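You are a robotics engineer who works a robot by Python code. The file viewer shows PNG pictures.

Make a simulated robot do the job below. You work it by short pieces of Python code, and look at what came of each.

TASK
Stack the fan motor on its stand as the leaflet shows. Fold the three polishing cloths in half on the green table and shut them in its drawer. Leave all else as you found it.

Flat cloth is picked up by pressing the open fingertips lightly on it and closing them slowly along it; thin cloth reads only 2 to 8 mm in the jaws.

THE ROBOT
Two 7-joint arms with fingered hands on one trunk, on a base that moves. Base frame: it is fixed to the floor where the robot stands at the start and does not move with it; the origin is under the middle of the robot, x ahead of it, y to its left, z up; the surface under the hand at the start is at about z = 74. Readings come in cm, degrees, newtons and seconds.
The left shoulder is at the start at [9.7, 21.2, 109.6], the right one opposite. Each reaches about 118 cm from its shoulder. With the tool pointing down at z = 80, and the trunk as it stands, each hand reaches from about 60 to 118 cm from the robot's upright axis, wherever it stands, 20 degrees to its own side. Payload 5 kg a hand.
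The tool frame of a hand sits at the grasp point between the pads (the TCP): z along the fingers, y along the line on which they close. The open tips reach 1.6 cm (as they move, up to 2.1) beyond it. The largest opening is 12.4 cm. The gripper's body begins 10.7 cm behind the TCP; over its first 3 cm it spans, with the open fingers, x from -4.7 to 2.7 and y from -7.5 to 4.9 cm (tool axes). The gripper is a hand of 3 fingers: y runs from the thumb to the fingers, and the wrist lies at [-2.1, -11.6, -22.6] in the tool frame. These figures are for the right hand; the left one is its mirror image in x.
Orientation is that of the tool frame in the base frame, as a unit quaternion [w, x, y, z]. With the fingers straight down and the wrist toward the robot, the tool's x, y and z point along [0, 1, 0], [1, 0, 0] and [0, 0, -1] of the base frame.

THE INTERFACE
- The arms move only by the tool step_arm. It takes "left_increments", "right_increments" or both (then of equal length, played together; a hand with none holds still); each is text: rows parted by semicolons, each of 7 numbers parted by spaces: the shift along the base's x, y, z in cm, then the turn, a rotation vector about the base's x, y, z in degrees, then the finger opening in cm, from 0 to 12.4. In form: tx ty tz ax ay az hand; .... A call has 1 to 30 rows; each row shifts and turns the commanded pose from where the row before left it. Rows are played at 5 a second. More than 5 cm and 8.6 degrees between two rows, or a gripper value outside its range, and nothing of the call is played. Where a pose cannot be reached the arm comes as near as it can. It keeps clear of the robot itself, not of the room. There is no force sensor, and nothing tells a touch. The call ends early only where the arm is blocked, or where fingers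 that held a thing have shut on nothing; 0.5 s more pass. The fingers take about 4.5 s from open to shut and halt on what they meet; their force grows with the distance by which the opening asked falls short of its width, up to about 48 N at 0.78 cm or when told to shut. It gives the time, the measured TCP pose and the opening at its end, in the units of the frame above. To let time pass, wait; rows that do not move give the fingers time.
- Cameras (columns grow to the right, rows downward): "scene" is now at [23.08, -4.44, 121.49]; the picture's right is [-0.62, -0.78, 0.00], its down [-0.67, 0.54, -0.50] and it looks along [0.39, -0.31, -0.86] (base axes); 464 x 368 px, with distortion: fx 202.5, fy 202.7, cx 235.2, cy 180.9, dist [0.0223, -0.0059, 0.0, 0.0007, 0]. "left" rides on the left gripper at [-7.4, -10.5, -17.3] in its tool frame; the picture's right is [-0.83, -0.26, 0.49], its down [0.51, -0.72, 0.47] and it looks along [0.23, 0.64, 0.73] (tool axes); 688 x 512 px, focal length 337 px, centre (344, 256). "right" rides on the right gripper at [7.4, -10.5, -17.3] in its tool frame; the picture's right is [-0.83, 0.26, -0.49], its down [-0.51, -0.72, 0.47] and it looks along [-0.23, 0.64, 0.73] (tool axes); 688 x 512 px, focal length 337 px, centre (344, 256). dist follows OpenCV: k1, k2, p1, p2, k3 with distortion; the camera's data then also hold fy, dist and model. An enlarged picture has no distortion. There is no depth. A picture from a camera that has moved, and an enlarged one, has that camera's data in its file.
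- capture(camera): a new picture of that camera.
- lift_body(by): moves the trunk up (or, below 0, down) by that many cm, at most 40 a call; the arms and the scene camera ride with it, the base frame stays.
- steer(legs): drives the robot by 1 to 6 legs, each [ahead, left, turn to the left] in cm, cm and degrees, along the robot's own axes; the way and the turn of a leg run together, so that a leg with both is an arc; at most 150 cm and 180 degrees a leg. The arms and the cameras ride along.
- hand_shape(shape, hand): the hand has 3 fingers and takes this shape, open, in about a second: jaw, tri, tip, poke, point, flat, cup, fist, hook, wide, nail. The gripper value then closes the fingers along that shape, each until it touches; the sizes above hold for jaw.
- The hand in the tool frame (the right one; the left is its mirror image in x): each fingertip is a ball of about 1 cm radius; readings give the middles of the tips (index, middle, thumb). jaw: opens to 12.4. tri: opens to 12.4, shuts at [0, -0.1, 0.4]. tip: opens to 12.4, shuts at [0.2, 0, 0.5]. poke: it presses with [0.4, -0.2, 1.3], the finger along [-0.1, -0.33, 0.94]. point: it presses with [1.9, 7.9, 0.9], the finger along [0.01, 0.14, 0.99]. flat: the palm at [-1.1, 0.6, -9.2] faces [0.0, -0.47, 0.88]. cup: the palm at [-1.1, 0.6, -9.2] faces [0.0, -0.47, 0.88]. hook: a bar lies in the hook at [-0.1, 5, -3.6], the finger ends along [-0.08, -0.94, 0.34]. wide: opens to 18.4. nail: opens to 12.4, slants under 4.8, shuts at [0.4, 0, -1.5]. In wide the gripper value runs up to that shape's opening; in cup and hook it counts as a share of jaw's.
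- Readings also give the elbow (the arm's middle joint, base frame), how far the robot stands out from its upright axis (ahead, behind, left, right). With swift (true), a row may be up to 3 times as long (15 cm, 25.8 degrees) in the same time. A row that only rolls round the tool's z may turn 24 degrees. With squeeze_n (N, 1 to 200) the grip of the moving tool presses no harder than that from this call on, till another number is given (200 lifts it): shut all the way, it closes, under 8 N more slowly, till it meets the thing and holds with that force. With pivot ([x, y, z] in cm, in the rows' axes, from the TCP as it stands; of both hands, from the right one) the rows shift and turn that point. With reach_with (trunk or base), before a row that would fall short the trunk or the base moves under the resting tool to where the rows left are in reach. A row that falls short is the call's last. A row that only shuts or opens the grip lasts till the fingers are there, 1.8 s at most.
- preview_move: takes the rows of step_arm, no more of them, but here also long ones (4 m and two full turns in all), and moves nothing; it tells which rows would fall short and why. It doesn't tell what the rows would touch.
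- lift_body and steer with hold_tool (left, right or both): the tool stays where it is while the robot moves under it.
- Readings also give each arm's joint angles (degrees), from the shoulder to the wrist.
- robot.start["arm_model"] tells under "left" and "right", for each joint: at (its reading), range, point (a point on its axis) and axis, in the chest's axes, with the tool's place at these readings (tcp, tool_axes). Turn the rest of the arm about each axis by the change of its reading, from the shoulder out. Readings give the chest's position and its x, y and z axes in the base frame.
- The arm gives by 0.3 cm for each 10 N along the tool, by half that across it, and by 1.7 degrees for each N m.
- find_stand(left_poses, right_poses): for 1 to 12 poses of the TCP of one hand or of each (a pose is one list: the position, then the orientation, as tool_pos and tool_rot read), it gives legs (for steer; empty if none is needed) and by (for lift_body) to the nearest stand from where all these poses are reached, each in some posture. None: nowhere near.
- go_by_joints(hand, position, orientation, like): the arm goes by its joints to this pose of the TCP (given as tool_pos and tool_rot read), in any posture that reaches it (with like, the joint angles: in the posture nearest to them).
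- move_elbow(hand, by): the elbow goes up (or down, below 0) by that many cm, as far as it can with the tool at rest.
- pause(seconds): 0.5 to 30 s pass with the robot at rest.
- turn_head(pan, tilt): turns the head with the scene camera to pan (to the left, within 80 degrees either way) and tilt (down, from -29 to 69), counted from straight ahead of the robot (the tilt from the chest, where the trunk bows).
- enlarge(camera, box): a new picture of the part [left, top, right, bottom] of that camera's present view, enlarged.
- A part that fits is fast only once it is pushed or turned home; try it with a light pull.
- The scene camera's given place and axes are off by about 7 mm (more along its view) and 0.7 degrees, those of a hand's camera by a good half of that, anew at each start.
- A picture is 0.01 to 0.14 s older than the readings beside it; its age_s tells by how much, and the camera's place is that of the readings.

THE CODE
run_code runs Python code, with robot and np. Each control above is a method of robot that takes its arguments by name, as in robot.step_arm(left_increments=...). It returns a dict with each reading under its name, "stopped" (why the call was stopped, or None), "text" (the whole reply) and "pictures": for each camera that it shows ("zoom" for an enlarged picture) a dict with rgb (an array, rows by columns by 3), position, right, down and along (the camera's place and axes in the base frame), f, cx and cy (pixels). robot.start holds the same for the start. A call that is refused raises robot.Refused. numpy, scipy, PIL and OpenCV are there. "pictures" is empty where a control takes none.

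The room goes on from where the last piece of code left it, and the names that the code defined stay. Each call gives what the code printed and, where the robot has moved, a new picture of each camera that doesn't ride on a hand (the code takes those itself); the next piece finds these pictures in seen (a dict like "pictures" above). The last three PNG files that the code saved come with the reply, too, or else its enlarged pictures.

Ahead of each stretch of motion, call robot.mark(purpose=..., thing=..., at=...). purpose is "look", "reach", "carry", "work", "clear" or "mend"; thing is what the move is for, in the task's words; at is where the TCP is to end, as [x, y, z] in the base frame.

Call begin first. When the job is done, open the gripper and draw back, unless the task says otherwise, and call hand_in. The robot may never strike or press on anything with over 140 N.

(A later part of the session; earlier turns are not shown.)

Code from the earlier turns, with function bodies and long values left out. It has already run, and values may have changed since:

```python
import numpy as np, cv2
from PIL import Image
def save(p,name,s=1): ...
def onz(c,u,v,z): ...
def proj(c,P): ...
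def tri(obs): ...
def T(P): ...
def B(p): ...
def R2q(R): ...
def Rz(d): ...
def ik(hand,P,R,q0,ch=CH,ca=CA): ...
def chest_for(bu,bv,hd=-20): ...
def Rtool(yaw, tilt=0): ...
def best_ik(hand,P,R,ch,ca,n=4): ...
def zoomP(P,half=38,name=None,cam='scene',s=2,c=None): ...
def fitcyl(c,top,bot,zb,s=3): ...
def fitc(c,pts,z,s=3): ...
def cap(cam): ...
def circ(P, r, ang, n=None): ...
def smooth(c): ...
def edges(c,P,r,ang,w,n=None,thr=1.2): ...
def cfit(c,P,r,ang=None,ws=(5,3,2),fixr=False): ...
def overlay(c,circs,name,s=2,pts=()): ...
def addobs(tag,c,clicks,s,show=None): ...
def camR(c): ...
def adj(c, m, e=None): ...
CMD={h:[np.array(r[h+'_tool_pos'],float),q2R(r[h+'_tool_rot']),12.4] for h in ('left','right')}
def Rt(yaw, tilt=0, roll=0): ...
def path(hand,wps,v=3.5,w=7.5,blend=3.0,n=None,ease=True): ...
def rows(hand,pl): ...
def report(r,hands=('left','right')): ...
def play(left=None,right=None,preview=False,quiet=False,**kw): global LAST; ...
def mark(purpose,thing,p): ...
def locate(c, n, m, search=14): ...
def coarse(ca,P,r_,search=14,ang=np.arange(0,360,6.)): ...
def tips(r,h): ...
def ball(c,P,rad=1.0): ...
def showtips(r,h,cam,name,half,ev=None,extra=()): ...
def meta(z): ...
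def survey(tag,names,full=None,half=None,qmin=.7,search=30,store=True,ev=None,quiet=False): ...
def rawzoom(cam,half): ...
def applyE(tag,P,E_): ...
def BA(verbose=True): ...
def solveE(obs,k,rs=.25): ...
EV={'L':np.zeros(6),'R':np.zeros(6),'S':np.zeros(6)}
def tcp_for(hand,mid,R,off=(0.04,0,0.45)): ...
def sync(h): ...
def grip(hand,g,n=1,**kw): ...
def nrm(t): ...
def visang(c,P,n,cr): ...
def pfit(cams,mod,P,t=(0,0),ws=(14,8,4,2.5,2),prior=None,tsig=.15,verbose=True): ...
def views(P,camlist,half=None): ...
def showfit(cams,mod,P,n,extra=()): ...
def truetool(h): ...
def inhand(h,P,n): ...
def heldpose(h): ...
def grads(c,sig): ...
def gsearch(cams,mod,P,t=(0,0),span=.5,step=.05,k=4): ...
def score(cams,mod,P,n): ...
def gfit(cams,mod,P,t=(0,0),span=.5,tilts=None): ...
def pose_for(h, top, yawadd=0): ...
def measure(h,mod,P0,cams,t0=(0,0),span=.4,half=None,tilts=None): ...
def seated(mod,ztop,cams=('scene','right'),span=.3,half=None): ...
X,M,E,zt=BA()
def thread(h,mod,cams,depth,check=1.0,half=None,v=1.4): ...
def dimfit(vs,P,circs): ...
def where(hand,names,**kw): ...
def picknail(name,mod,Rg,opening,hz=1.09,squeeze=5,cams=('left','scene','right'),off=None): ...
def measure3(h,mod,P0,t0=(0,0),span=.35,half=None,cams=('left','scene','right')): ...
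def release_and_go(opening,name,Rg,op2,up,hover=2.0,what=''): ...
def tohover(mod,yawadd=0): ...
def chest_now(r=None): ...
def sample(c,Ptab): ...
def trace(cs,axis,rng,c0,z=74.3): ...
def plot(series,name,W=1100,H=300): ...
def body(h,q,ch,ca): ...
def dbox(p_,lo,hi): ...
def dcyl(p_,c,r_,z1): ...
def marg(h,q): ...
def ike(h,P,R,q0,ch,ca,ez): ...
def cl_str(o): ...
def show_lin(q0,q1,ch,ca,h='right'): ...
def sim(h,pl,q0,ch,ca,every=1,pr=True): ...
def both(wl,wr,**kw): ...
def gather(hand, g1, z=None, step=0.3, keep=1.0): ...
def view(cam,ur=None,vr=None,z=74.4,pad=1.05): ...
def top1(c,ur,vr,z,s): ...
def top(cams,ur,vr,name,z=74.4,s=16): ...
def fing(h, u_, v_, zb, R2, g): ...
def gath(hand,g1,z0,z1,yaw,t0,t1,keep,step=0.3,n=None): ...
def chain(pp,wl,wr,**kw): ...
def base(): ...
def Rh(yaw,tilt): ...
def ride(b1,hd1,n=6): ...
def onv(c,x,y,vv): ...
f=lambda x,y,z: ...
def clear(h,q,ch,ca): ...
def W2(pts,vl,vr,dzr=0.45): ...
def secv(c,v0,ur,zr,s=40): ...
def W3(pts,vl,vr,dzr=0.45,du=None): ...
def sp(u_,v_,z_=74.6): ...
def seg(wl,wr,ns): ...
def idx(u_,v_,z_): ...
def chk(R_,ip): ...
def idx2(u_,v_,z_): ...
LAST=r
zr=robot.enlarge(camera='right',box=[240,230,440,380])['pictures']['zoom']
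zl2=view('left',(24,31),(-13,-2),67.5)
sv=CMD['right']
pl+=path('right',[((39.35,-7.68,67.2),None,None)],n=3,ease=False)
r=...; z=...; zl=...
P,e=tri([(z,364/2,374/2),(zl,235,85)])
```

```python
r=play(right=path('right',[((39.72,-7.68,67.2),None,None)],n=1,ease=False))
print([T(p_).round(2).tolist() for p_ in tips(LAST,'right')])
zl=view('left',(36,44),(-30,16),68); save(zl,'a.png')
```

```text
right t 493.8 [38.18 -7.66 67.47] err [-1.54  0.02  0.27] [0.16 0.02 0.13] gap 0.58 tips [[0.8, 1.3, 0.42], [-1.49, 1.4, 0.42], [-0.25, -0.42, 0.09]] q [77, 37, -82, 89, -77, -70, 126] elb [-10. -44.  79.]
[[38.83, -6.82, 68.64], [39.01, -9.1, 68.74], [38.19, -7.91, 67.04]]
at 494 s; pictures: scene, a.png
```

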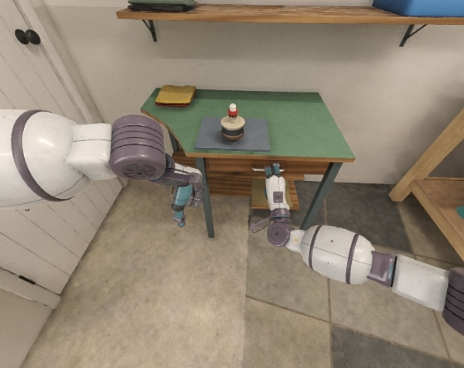

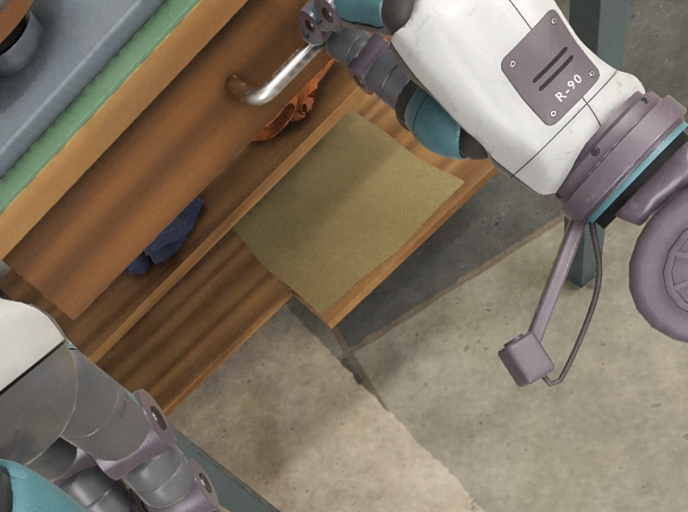

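```python
mark('clear','drawer',(22,-13,69))
pl=path('right',[((38.3,-7.68,67.25),None,1.2)],n=3,ease=False)
sv=CMD['right']; CMD['right']=list(pl[-1]); pl+=path('right',[((37.7,-7.7,67.3),None,2.8)],n=3,ease=False); CMD['right']=list(pl[-1])
pl+=path('right',[((34,-8,67.3),None,3.6),((22,-13,69),None,7.0)],v=2.0,blend=2); CMD['right']=sv
r=play(right=pl,preview=True)
if 'every row is in reach' in r['text']:
    r=play(right=pl)
    zl=view('left',(36,44),(-30,16),68); save(zl,'a.png')
    z=adj(zoomP(B((45,-6,72)),110,'b.png',cam='scene'),M['S'],EV['S'])
```

```text
16 every row is in reach
right fingertips at the last pose, as now bent (base frame): [[17.0, -19.2, 70.2], [16.4, -21.5, 70.3], [16.0, -20.0, 68.6]]
right t 497.5 [ 21.91 -13.09  69.04] err [-0.09 -0.09  0.04] [0.2  0.08 0.08] gap 6.91 tips [[0.93, 4.52, 0.52], [-1.61, 4.51, 0.56], [-0.05, -4.56, 0.42]] q [69, 51, -86, 111, -81, -79, 121] elb [-18. -54.  82.]
at 497 s; pictures: scene, a.png, b.png
```

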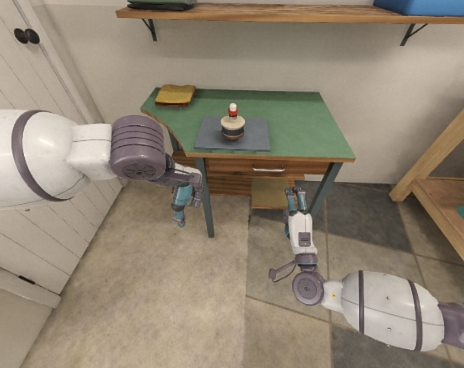

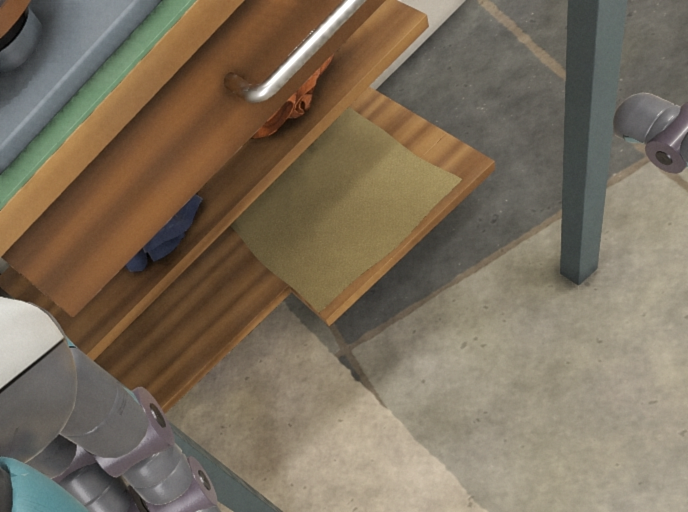

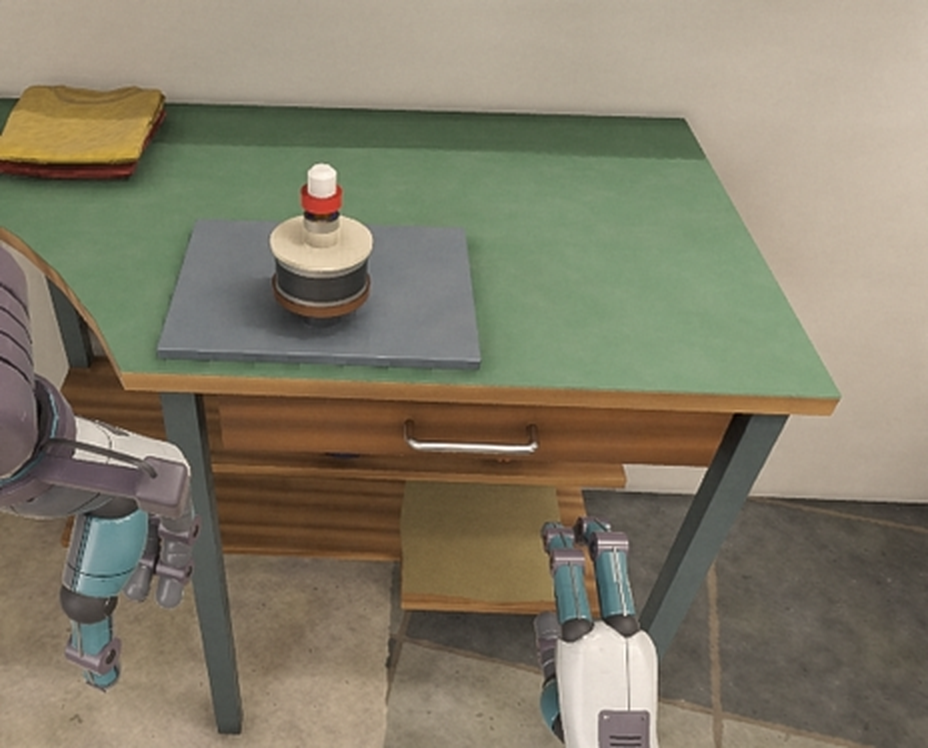

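```python
zs=zoomP(B((48.23,7.33,83)),26,None,cam='scene')
zl=view('left',(43,54),(1,13),84)
cr=view('right')
save(zs,'a.png',2); Image.fromarray(np.concatenate([zl['rgb'],cr['rgb']],1)).save('b.png')
za=adj(zs,M['S'],EV['S']); print(proj(za,np.array([B((48.23,7.33,90.1))]))*2)
print(LAST['left_finger_gap'],LAST['right_finger_gap'])
```

```text
[[445.35  49.63]]
5.87 6.91
at 497 s; pictures: a.png, b.png
```

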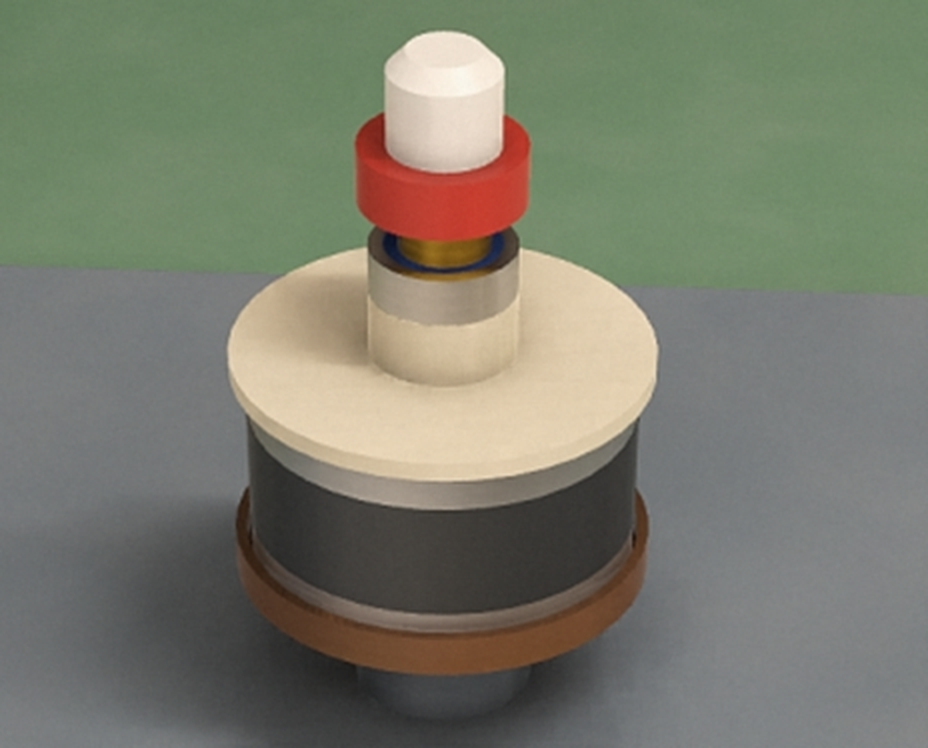

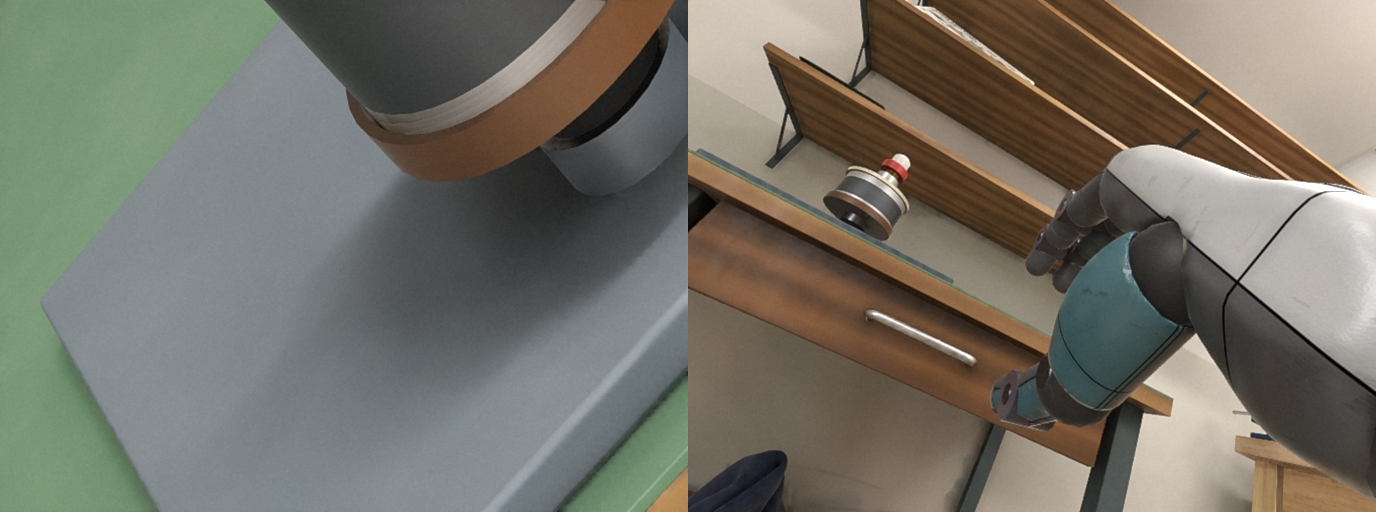

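Request:
hand_in()

```text
Handed in.
```

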